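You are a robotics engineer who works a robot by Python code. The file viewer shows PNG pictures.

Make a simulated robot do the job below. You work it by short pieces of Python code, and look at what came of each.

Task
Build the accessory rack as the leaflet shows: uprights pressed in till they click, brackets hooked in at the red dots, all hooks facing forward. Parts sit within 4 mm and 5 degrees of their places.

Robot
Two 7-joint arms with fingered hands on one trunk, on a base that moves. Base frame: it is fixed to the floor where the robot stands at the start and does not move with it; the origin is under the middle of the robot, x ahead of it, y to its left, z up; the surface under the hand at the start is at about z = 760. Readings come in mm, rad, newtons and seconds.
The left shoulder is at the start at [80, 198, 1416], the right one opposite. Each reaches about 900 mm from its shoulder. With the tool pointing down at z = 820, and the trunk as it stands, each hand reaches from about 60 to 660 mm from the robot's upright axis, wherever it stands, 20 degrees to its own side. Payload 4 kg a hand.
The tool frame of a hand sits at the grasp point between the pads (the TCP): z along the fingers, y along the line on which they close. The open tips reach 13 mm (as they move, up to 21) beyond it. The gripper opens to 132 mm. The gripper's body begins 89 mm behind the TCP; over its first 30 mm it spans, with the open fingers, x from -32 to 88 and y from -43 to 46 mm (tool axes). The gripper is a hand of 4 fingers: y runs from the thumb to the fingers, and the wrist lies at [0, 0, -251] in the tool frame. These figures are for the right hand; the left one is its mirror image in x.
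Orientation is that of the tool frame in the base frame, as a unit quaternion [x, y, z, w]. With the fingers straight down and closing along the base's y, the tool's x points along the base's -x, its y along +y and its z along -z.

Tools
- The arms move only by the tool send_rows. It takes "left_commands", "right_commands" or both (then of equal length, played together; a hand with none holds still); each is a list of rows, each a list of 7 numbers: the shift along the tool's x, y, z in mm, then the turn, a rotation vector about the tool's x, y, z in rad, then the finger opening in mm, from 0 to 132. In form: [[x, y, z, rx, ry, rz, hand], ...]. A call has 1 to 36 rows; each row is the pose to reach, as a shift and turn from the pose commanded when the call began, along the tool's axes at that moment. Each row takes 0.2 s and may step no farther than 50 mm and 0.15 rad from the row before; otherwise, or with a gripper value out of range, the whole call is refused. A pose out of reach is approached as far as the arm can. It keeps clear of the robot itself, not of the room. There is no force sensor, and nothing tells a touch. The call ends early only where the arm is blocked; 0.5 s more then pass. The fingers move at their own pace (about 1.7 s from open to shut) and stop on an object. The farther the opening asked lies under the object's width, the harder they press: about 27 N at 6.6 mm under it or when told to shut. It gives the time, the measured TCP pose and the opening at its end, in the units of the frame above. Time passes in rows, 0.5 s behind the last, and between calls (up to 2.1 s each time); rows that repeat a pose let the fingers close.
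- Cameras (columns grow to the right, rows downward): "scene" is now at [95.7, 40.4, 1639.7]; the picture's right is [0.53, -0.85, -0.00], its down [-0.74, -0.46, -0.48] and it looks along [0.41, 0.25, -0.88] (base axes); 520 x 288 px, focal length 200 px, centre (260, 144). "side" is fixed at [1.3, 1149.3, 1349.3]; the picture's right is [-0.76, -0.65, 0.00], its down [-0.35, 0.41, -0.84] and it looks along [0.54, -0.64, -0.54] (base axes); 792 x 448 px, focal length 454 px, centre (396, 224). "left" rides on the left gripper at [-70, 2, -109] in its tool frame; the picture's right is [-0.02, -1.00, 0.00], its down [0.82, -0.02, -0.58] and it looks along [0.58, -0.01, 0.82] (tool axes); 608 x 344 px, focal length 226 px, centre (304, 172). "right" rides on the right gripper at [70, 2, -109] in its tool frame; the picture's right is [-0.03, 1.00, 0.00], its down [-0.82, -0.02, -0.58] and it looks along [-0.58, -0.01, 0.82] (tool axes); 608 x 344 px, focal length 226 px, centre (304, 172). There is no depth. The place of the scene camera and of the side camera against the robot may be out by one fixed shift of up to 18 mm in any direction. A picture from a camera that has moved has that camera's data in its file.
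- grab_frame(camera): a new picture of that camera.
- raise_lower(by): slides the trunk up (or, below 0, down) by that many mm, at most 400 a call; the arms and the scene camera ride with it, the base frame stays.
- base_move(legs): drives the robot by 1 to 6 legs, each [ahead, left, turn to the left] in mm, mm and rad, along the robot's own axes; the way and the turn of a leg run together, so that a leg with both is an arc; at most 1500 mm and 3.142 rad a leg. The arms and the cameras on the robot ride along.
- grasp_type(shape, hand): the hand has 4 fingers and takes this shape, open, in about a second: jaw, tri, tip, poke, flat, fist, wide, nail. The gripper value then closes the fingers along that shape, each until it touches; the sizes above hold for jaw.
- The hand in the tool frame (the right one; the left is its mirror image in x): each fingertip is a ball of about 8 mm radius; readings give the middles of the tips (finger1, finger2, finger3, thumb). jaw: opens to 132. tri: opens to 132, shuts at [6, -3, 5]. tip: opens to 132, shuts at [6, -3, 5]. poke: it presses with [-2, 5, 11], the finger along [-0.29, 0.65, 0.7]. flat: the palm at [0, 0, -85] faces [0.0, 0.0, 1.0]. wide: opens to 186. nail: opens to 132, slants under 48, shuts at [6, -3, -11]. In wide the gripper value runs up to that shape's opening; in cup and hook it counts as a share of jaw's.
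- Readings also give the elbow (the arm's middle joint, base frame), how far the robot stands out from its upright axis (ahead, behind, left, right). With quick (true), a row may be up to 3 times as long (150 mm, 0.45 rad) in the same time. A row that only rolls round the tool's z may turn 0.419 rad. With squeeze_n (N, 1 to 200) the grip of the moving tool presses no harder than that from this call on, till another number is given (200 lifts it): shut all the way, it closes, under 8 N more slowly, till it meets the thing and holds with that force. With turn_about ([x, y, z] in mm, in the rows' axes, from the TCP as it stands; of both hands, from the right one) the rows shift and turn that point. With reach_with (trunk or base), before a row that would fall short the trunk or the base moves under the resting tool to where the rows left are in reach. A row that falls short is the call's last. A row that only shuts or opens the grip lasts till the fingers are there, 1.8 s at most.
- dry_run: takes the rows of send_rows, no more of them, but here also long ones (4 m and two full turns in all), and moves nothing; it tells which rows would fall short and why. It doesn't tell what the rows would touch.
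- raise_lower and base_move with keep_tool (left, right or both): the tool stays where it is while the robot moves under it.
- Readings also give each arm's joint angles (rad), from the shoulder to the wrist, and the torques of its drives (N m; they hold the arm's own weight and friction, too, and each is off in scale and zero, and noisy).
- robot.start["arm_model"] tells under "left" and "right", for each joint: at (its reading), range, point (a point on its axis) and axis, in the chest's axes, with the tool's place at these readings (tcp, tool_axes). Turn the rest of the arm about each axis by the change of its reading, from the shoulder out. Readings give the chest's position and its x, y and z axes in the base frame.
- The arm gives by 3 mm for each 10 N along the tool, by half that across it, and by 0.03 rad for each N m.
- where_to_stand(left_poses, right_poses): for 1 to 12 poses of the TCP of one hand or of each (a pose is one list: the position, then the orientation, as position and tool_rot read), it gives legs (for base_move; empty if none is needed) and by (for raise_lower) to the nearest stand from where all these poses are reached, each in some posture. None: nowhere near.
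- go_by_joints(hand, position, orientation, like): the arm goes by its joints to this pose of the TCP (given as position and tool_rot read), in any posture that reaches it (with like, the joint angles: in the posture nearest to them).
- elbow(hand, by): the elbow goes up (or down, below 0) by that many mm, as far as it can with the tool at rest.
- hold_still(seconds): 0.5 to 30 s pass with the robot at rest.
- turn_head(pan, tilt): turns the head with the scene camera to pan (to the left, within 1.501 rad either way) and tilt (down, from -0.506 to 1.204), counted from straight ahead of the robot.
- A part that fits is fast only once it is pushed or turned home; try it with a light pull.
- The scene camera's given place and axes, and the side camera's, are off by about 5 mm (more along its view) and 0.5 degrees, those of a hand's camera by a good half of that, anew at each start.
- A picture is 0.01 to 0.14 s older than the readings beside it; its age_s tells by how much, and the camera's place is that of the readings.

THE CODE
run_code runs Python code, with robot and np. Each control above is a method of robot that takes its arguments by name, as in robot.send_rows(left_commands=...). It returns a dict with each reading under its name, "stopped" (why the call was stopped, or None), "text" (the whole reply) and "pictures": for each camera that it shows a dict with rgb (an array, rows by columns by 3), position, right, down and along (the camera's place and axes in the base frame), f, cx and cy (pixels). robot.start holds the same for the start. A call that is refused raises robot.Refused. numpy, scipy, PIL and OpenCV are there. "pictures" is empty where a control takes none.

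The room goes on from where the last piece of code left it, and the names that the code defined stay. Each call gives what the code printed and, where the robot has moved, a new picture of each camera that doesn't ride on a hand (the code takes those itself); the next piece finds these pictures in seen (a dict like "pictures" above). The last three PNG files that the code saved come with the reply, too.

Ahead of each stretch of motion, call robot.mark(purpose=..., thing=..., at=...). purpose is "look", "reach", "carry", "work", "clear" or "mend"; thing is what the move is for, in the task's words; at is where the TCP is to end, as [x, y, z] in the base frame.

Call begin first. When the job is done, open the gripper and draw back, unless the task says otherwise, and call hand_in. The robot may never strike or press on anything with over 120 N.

Request:
begin()

```text
The code runs in /workdir/runs/start0.
time_s: 0.0
left_position: [369.1, 272.2, 963.3]
left_tool_rot: [0.0, 1.0, 0.0, 0.0]
left_gripper_width: 131.8
left_shape: jaw
left_fingertips: [[-18.2, 74.2, 4.8], [18.0, 73.8, 4.2], [17.8, -74.2, 4.7], [-17.6, -73.9, 5.0]]
left_joint angles: [0.253, -0.693, 1.138, 1.457, 0.942, -2.445, 2.258]
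left_joint torques: [0.23, 4.54, 11.2, 7.01, 0.1, 0.11, -0.13]
left_elbow: [78.4, 196.7, 1149.1]
right_position: [313.3, -49.3, 1025.1]
right_tool_rot: [0.001, 1.0, 0.0, -0.001]
right_gripper_width: 132.0
right_shape: jaw
right_fingertips: [[18.1, 74.0, 4.8], [-18.3, 73.7, 4.9], [-18.2, -73.9, 4.7], [18.1, -74.4, 5.0]]
right_joint angles: [-0.567, -0.897, 1.421, 1.475, 2.026, 2.662, 1.023]
right_joint torques: [0.61, 3.13, 10.78, 6.28, 0.08, -0.02, 0.0]
right_elbow: [67.1, -209.5, 1181.4]
trunk travel left (down, up): [-825.0, 15.0]
robot x, y, heading: [-1.1, 4.2, 0.003]
stands out: [464.0, 275.0, 356.0, 348.0]
chest position: [1.5, 0.5, 1415.7]
chest axes: [[1.0, 0.0, -0.0008], [0.0, 1.0, -0.0003], [0.0008, 0.0003, 1.0]]
head pan, tilt: [0.555, 1.068]
at 0 s; pictures: scene, side
```

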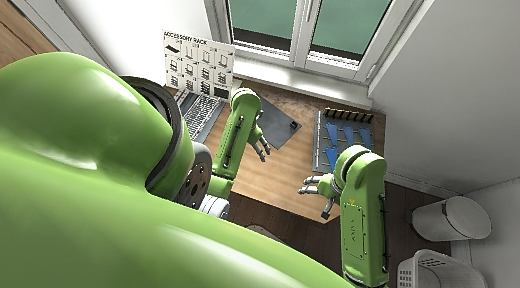

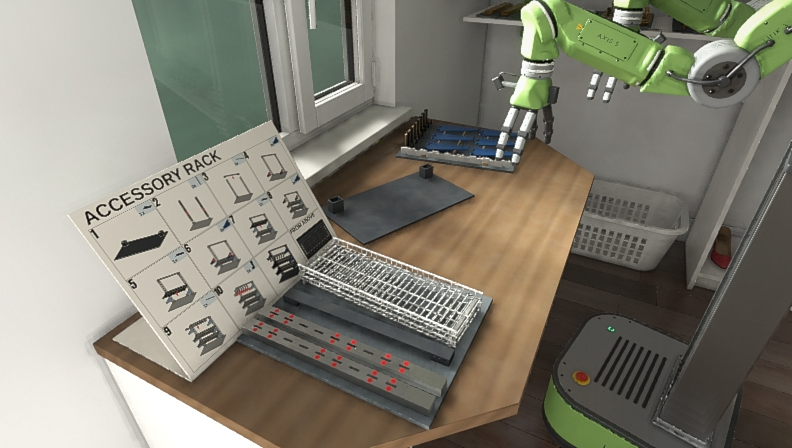

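```python
from PIL import Image
import cv2, json
print(robot.start.keys())
print(robot.start['text'])
print(robot.start['arm_model'])
def save(p,name,scale=2,box=None):
    a=p['rgb'] if isinstance(p,dict) else p
    im=Image.fromarray(np.asarray(a).astype(np.uint8))
    if box: im=im.crop(box)
    im=im.resize((int(im.width*scale),int(im.height*scale)),Image.LANCZOS)
    im.save(name)
P={}
for c in ['left','right','side','scene']:
    r=robot.grab_frame(camera=c)
    P[c]=r['pictures'][c]
    print(c,{k:v for k,v in P[c].items() if k!='rgb'})
save(P['left'],'l.png',2)
save(P['right'],'r.png',2)
save(P['side'],'s.png',4,(60,110,360,390))
```

```text
dict_keys(['stopped', 'text', 'time_s', 'left_position', 'left_tool_rot', 'left_gripper_width', 'left_shape', 'left_fingertips', 'left_joint angles', 'left_joint torques', 'left_elbow', 'right_position', 'right_tool_rot', 'right_gripper_width', 'right_shape', 'right_fingertips', 'right_joint angles', 'right_joint torques', 'right_elbow', 'trunk travel left (down, up)', 'robot x, y, heading', 'stands out', 'chest position', 'chest axes', 'head pan, tilt', 'pictures', 'arm_model'])
time_s: 0.0
left_position: [369.1, 272.2, 963.3]
left_tool_rot: [0.0, 1.0, 0.0, 0.0]
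left_gripper_width: 131.8
left_shape: jaw
left_fingertips: [[-18.2, 74.2, 4.8], [18.0, 73.8, 4.2], [17.8, -74.2, 4.7], [-17.6, -73.9, 5.0]]
left_joint angles: [0.253, -0.693, 1.138, 1.457, 0.942, -2.445, 2.258]
left_joint torques: [0.23, 4.54, 11.2, 7.01, 0.1, 0.11, -0.13]
left_elbow: [78.4, 196.7, 1149.1]
right_position: [313.3, -49.3, 1025.1]
right_tool_rot: [0.001, 1.0, 0.0, -0.001]
right_gripper_width: 132.0
right_shape: jaw
right_fingertips: [[18.1, 74.0, 4.8], [-18.3, 73.7, 4.9], [-18.2, -73.9, 4.7], [18.1, -74.4, 5.0]]
right_joint angles: [-0.567, -0.897, 1.421, 1.475, 2.026, 2.662, 1.023]
right_joint torques: [0.61, 3.13, 10.78, 6.28, 0.08, -0.02, 0.0]
right_elbow: [67.1, -209.5, 1181.4]
trunk travel left (down, up): [-825.0, 15.0]
robot x, y, heading: [-1.1, 4.2, 0.003]
stands out: [464.0, 275.0, 356.0, 348.0]
chest position: [1.5, 0.5, 1415.7]
chest axes: [[1.0, 0.0, -0.0008], [0.0, 1.0, -0.0003], [0.0008, 0.0003, 1.0]]
head pan, tilt: [0.555, 1.068]
{'left': {'at': [0.2536, -0.69272, 1.1383, 1.457, 0.94178, -2.44486, 2.25915], 'range': [[-1.8675, 1.8675], [-1.15192, 2.16421], [-0.45379, 1.65806], [0.03491, 2.56563], [-2.86234, 2.86234], [-2.86234, 2.86234], [-3.00197, 3.00197]], 'point': [[78.8, 197.1, 100.3], [78.8, 197.1, 0.3], [-24.9, 170.3, -129.1], [76.8, 196.6, -265.0], [177.5, 222.7, -267.2], [367.4, 271.9, -199.4], [367.5, 272.0, -269.4]], 'axis': [[-0.0008, -0.0003, 1.0], [0.2508, -0.968, -0.0001], [0.2508, -0.968, -0.0001], [0.2508, -0.968, -0.0001], [-0.915, -0.2371, -0.3266], [-0.5512, -0.6691, 0.4984], [-0.0015, -0.0013, 1.0]], 'slides': [False, False, False, False, False, False, False], 'tcp': [367.7, 272.2, -450.7], 'tool_axes': [[-1.0, 0.0006, -0.0015], [0.0006, 1.0, 0.0013], [0.0015, 0.0013, -1.0]]}, 'right': {'at': [-0.56671, -0.89745, 1.4214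, 1.47445, 2.02615, 2.66128, 1.02189], 'range': [[-1.8675, 1.8675], [-1.15192, 2.16421], [-0.45379, 1.65806], [0.03491, 2.56563], [-2.86234, 2.86234], [-2.86234, 2.86234], [-3.00197, 3.00197]], 'point': [[78.8, -198.0, 100.2], [78.8, -197.9, 0.1], [-31.8, -268.4, -104.7], [65.5, -206.5, -232.0], [153.1, -150.8, -224.2], [312.3, -49.5, -137.9], [312.3, -49.4, -207.9]], 'axis': [[0.0008, 0.0003, -1.0], [0.5368, -0.8437, 0.0002], [0.5368, -0.8437, 0.0002], [0.5368, -0.8437, 0.0002], [0.7673, 0.4883, 0.4157], [0.4522, 0.7389, -0.4995], [0.0009, 0.0003, -1.0]], 'slides': [False, False, False, False, False, False, False], 'tcp': [312.5, -49.4, -389.3], 'tool_axes': [[-1.0, 0.0, -0.0009], [0.0, 1.0, 0.0003], [0.0009, 0.0003, -1.0]]}}
left {'position': array([ 439.4,  275. , 1073. ]), 'right': array([ 2.410e-02, -9.997e-01,  3.000e-04]), 'down': array([-0.8156, -0.0194,  0.5783]), 'along': array([-0.578 , -0.0141, -0.8159]), 'f': 225.8, 'cx': 304.0, 'cy': 172.0, 'age_s': 0.121}
right {'position': array([ 244.5,  -46.8, 1135.3]), 'right': array([ 2.430e-02,  9.997e-01, -1.000e-04]), 'down': array([ 0.8162, -0.0198,  0.5774]), 'along': array([ 0.5772, -0.0141, -0.8165]), 'f': 225.8, 'cx': 304.0, 'cy': 172.0, 'age_s': 0.112}
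side {'position': array([1.3000e+00, 1.1493e+03, 1.3493e+03]), 'right': array([-0.7629, -0.6465,  0.    ]), 'down': array([-0.3504,  0.4135, -0.8404]), 'along': array([ 0.5433, -0.6411, -0.542 ]), 'f': 453.8, 'cx': 396.0, 'cy': 224.0, 'age_s': 0.105}
scene {'position': array([  95.7,   40.4, 1639.7]), 'right': array([ 5.268e-01, -8.500e-01, -2.000e-04]), 'down': array([-0.7449, -0.4616, -0.4817]), 'along': array([ 0.4093,  0.2539, -0.8764]), 'f': 199.7, 'cx': 260.0, 'cy': 144.0, 'age_s': 0.116}
at 0 s; pictures: l.png, r.png, s.png
```

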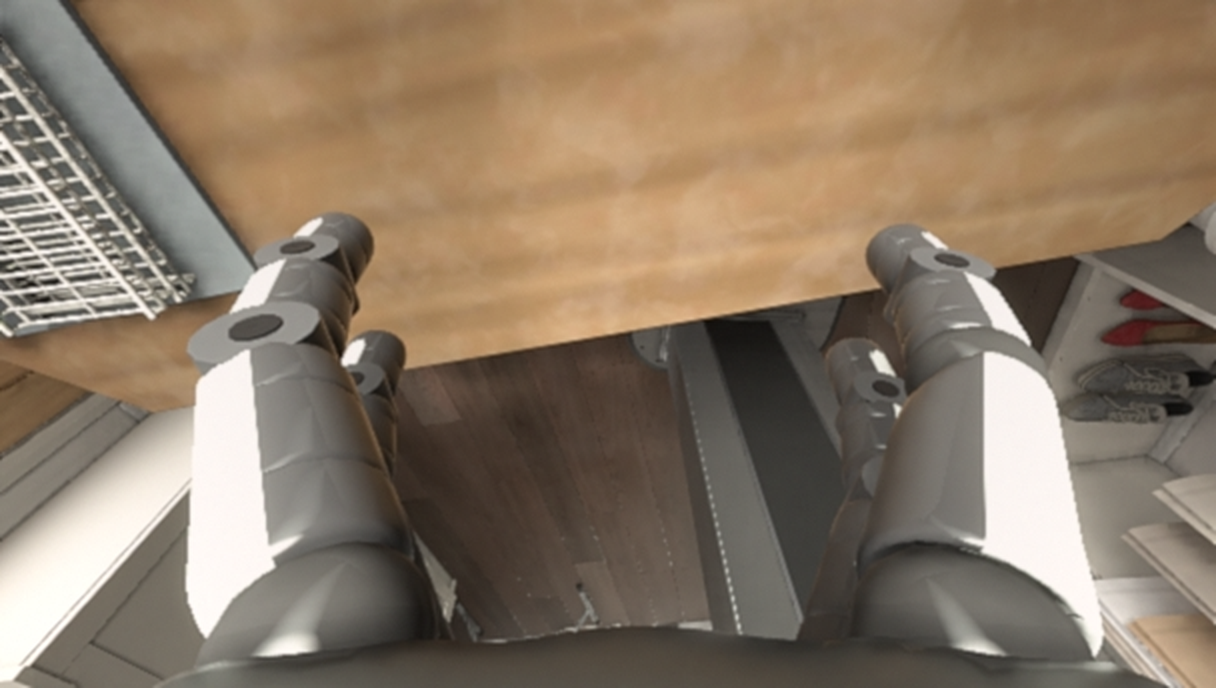

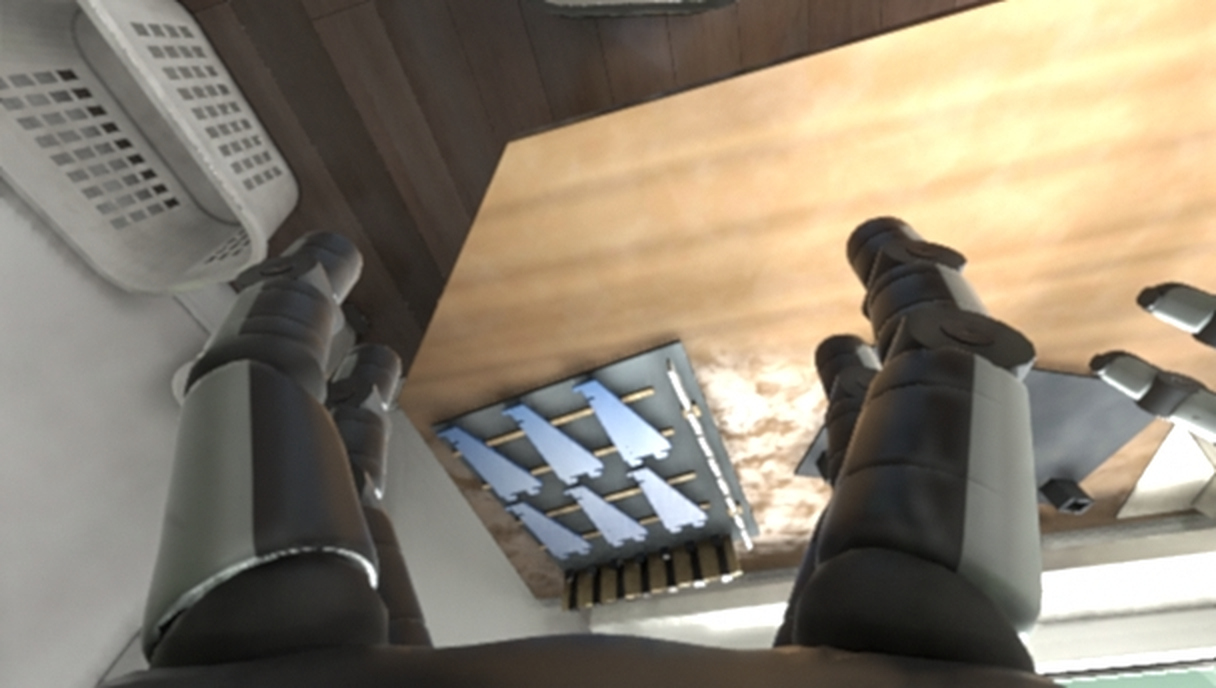

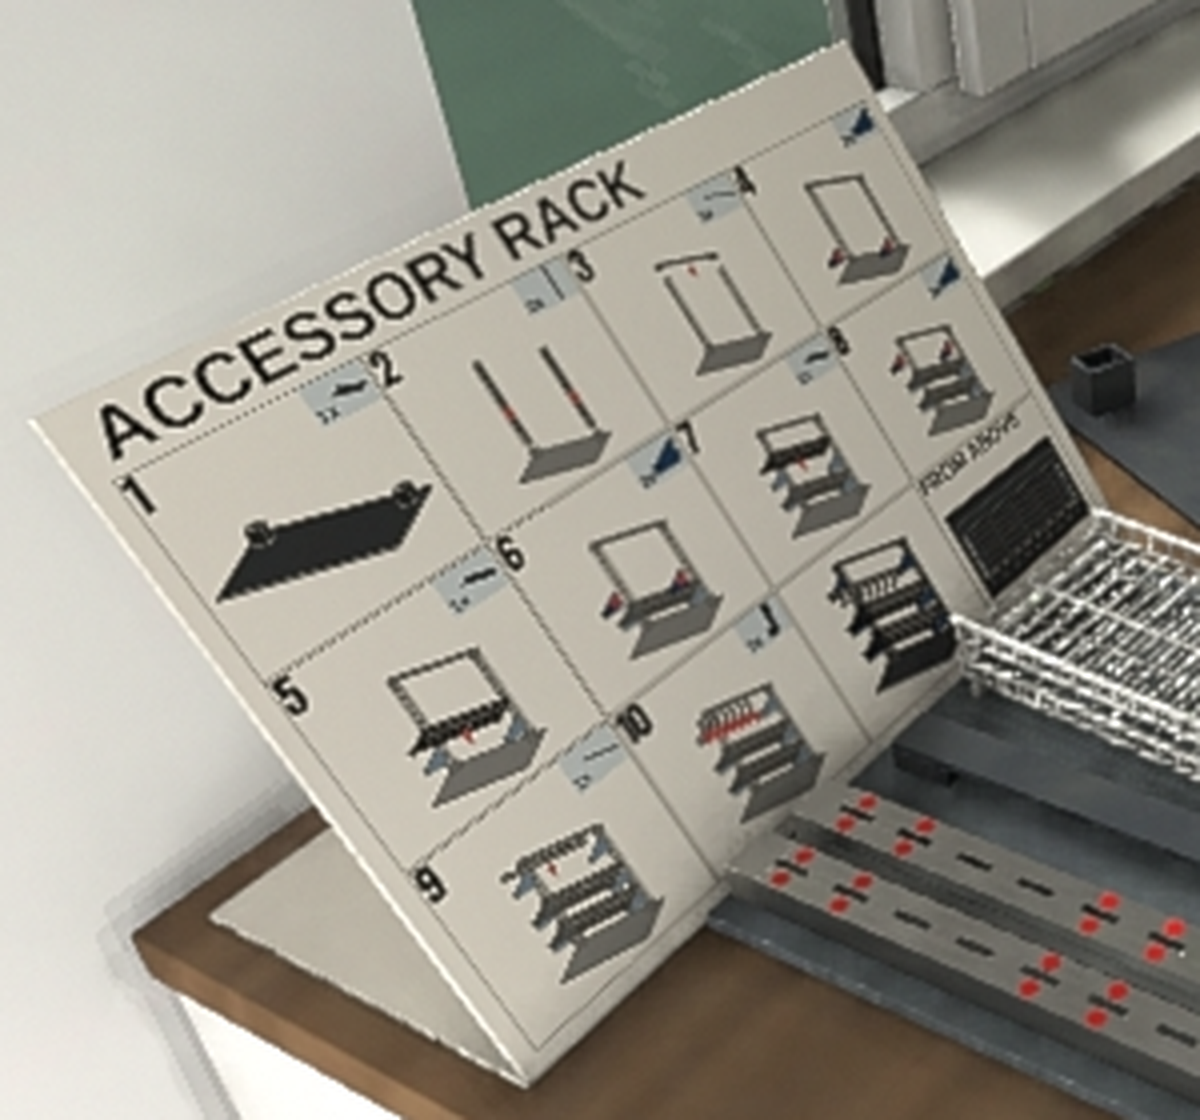

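```python
import time, datetime
save(P['side'],'s1.png',4,(220,220,520,440))
save(P['side'],'s2.png',5,(310,90,560,250))
save(P['scene'],'s3.png',5,(150,20,400,200))
```

```text
at 0 s; pictures: s1.png, s2.png, s3.png
```

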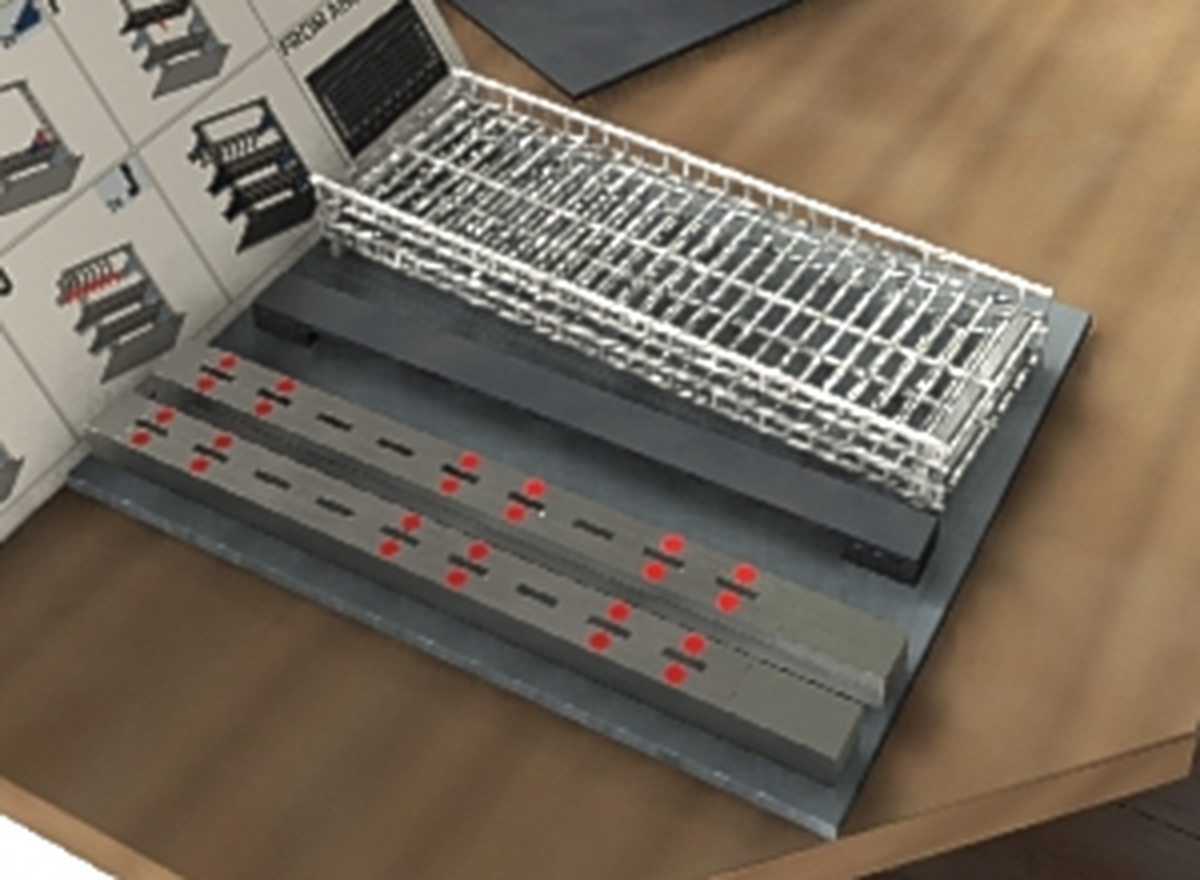

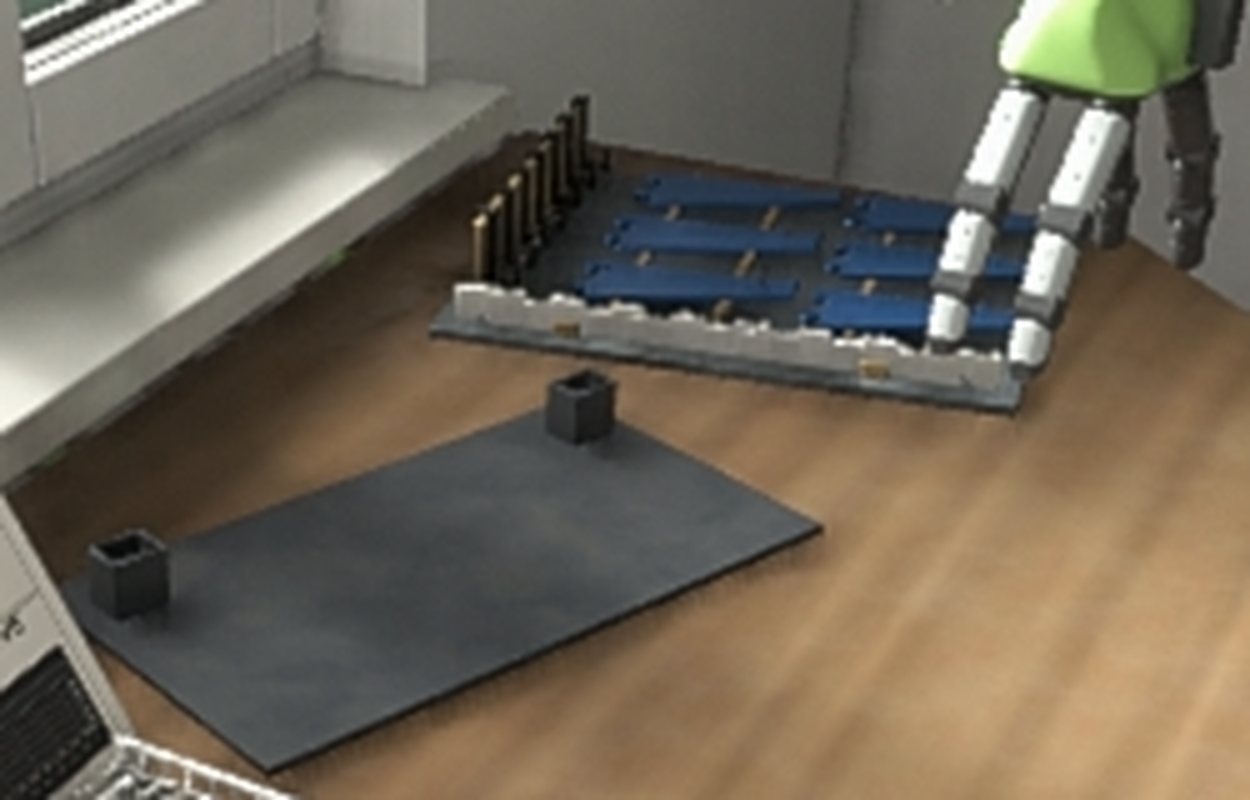

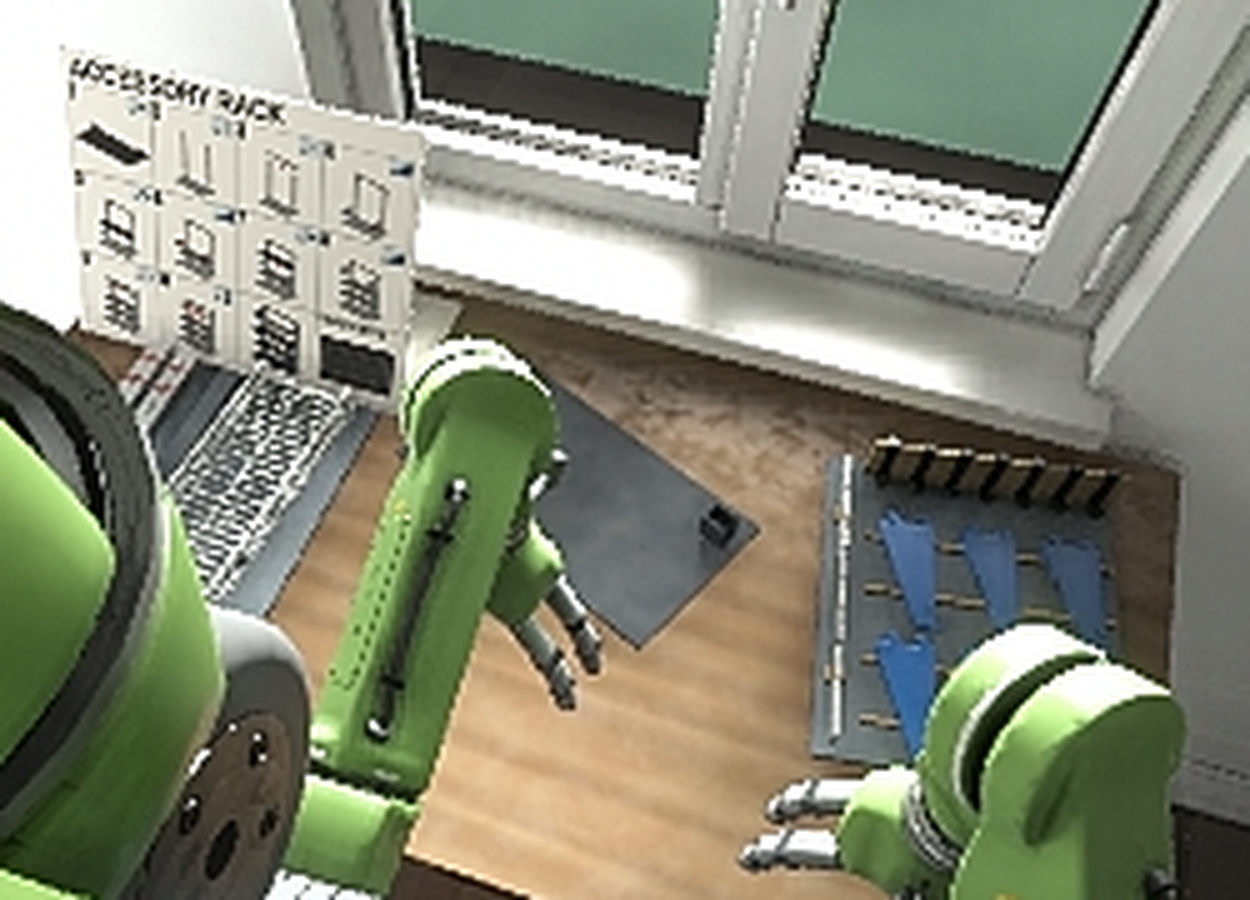

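```python
from scipy.spatial.transform import Rotation as Rot
from PIL import ImageDraw
np.set_printoptions(precision=3,suppress=True,linewidth=160)
def A(*x): return np.array(x,float) if len(x)>1 else np.array(x[0],float)
def unit(v): v=np.array(v,float); return v/np.linalg.norm(v)
def camR(p):
    M=np.array([p['right'],p['down'],p['along']],float)
    U,S,Vt=np.linalg.svd(M); return U@Vt
def proj(p,X):
    X=np.atleast_2d(np.array(X,float)); q=(X-np.array(p['position']))@camR(p).T
    return np.c_[p['cx']+p['f']*q[:,0]/q[:,2],p['cy']+p['f']*q[:,1]/q[:,2]]
def ray(p,u,v):
    d=camR(p).T@A((u-p['cx'])/p['f'],(v-p['cy'])/p['f'],1); return np.array(p['position'],float),unit(d)
def onz(p,u,v,z):
    o,d=ray(p,u,v); return o+d*(z-o[2])/d[2]
def onplane(p,u,v,p0,n):
    o,d=ray(p,u,v); return o+d*((np.array(p0)-o)@n)/(d@n)
def tri(obs):
    Am=np.zeros((3,3));b=np.zeros(3);R=[]
    for p,u,v in obs:
        o,d=ray(p,u,v);M=np.eye(3)-np.outer(d,d);Am+=M;b+=M@o;R.append((o,M))
    X=np.linalg.solve(Am,b)
    return X,[round(float(np.linalg.norm(M@(X-o))),2) for o,M in R]
def ortho(p,z,x0,x1,y0,y1,s=1.0,name=None,grid=50):
    # picture: up = +x, left = +y
    W=int((y1-y0)*s);H=int((x1-x0)*s)
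    jj,ii=np.meshgrid(np.arange(W),np.arange(H))
    X=np.stack([x1-(ii+.5)/s,y1-(jj+.5)/s,np.full(ii.shape,z,float)],-1).reshape(-1,3)
    uv=proj(p,X).reshape(H,W,2).astype(np.float32)-0.5
    im=cv2.remap(np.asarray(p['rgb']).astype(np.uint8),uv[...,0],uv[...,1],cv2.INTER_CUBIC)
    im=Image.fromarray(im);d=ImageDraw.Draw(im,'RGBA')
    if grid:
        for x in np.arange(np.ceil(x0/grid)*grid,x1,grid):
            d.line([(0,(x1-x)*s),(W,(x1-x)*s)],fill=(0,255,255,70));d.text((2,(x1-x)*s),str(int(x)),fill=(255,255,0,255))
        for y in np.arange(np.ceil(y0/grid)*grid,y1,grid):
            d.line([((y1-y)*s,0),((y1-y)*s,H)],fill=(0,255,255,70));d.text(((y1-y)*s+2,2),str(int(y)),fill=(255,255,0,255))
    if name: im.save(name)
    return im
ortho(P['side'],760,0,950,-450,1050,0.9,'o1.png',100)
ortho(P['scene'],760,0,950,-450,1050,0.9,'o2.png',100)
ortho(P['right'],760,0,950,-450,1050,0.9,'o3.png',100)
```

```text
at 0 s; pictures: o1.png, o2.png, o3.png
```

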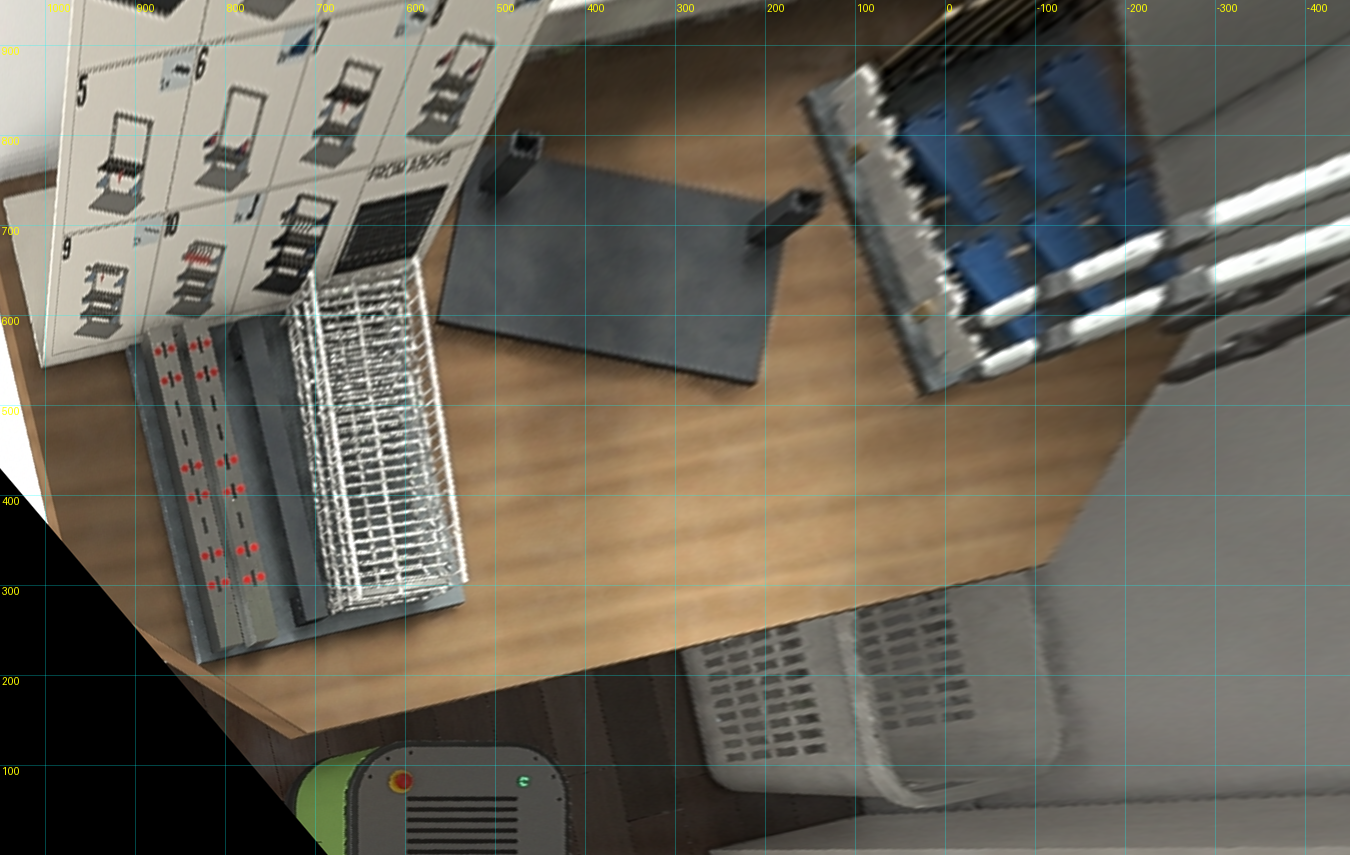

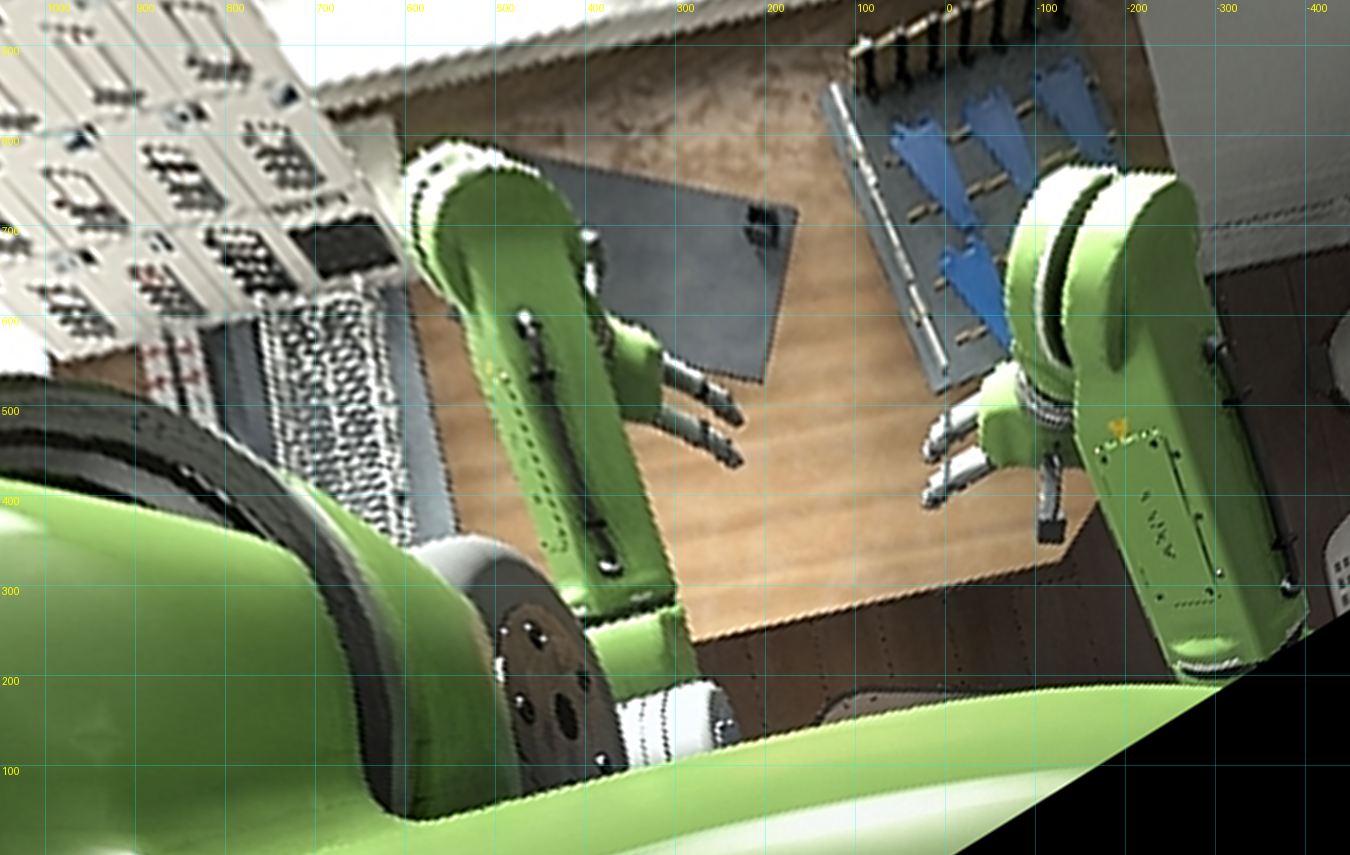

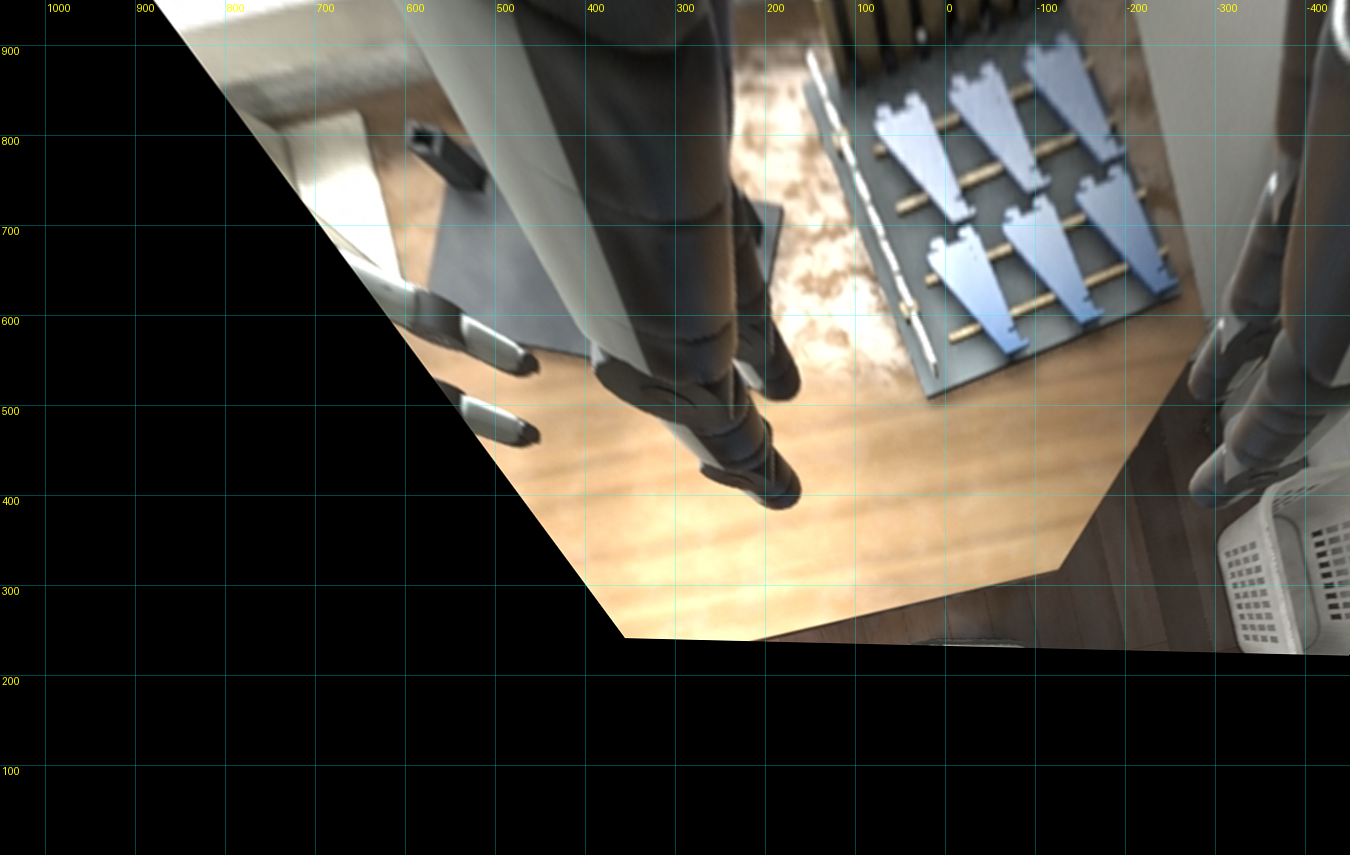

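```python
from scipy import ndimage as ndi
def reddots(p,box=None,thr=60,minpx=3):
    a=np.asarray(p['rgb']).astype(float)
    s=a[...,0]-np.maximum(a[...,1],a[...,2])*1.35
    m=s>thr*0.5
    lab,n=ndi.label(m);out=[]
    for i in range(1,n+1):
        mm=lab==i
        if mm.sum()<minpx or s[mm].max()<thr: continue
        md=ndi.binary_dilation(mm,iterations=1)
        red=np.clip(a[...,0]-(a[...,1]+a[...,2])/2-8,0,None)*md
        cy,cx=ndi.center_of_mass(red);u,v=cx+.5,cy+.5
        if box and not(box[0]<u<box[2] and box[1]<v<box[3]): continue
        out.append((u,v,mm.sum()))
    return np.array(out)
D=reddots(P['side'],(245,300,420,400))
for u,v,n in D: print(round(u,1),round(v,1),n,onz(P['side'],u,v,790))
ortho(P['side'],790,200,650,480,950,2.6,'o1.png',50)
# leaflet
src=np.float32([[60+30/4,110+420/4],[60+845/4,110+42/4],[60+1130/4,110+545/4],[60+528/4,110+1085/4]])
H=cv2.getPerspectiveTransform(src,np.float32([[0,0],[1400,0],[1400,1150],[0,1150]]))
Image.fromarray(cv2.warpPerspective(np.asarray(P['side']['rgb']),H,(1400,1150),flags=cv2.INTER_LANCZOS4)).save('o2.png')
save(P['right'],'o3.png',7,(205,155,395,315))
```

```text
276.8 310.7 9.0 [540.084 836.879 790.   ]
271.5 316.0 6.0 [536.54  851.016 790.   ]
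291.4 316.5 10.0 [509.267 829.568 790.   ]
285.9 322.0 10.0 [505.933 843.931 790.   ]
261.1 324.0 10.0 [534.288 874.135 790.   ]
254.9 329.7 9.0 [531.186 888.594 790.   ]
275.6 330.4 10.0 [503.371 867.321 790.   ]
337.3 335.4 15.0 [416.906 808.439 790.   ]
269.8 336.3 11.0 [500.066 881.581 790.   ]
332.3 341.4 14.0 [413.648 822.727 790.   ]
353.6 342.1 19.0 [386.123 801.464 790.   ]
348.9 348.2 16.0 [382.802 815.42  790.   ]
322.7 350.6 15.0 [410.943 845.839 790.   ]
388.1 356.1 18.0 [324.47  787.032 790.   ]
317.3 357.1 17.0 [407.646 860.079 790.   ]
339.5 357.9 16.0 [380.107 838.767 790.   ]
383.6 362.8 22.0 [321.151 801.51  790.   ]
406.3 363.6 21.0 [293.465 779.971 790.   ]
334.1 364.6 16.0 [376.948 853.136 790.   ]
402.0 370.4 26.0 [290.336 794.273 790.   ]
374.7 373.0 18.0 [318.628 824.457 790.   ]
369.8 380.2 19.0 [315.351 838.814 790.   ]
393.4 381.1 21.0 [287.625 817.416 790.   ]
388.6 388.5 21.0 [284.481 831.804 790.   ]
at 0 s; pictures: o1.png, o2.png, o3.png
```

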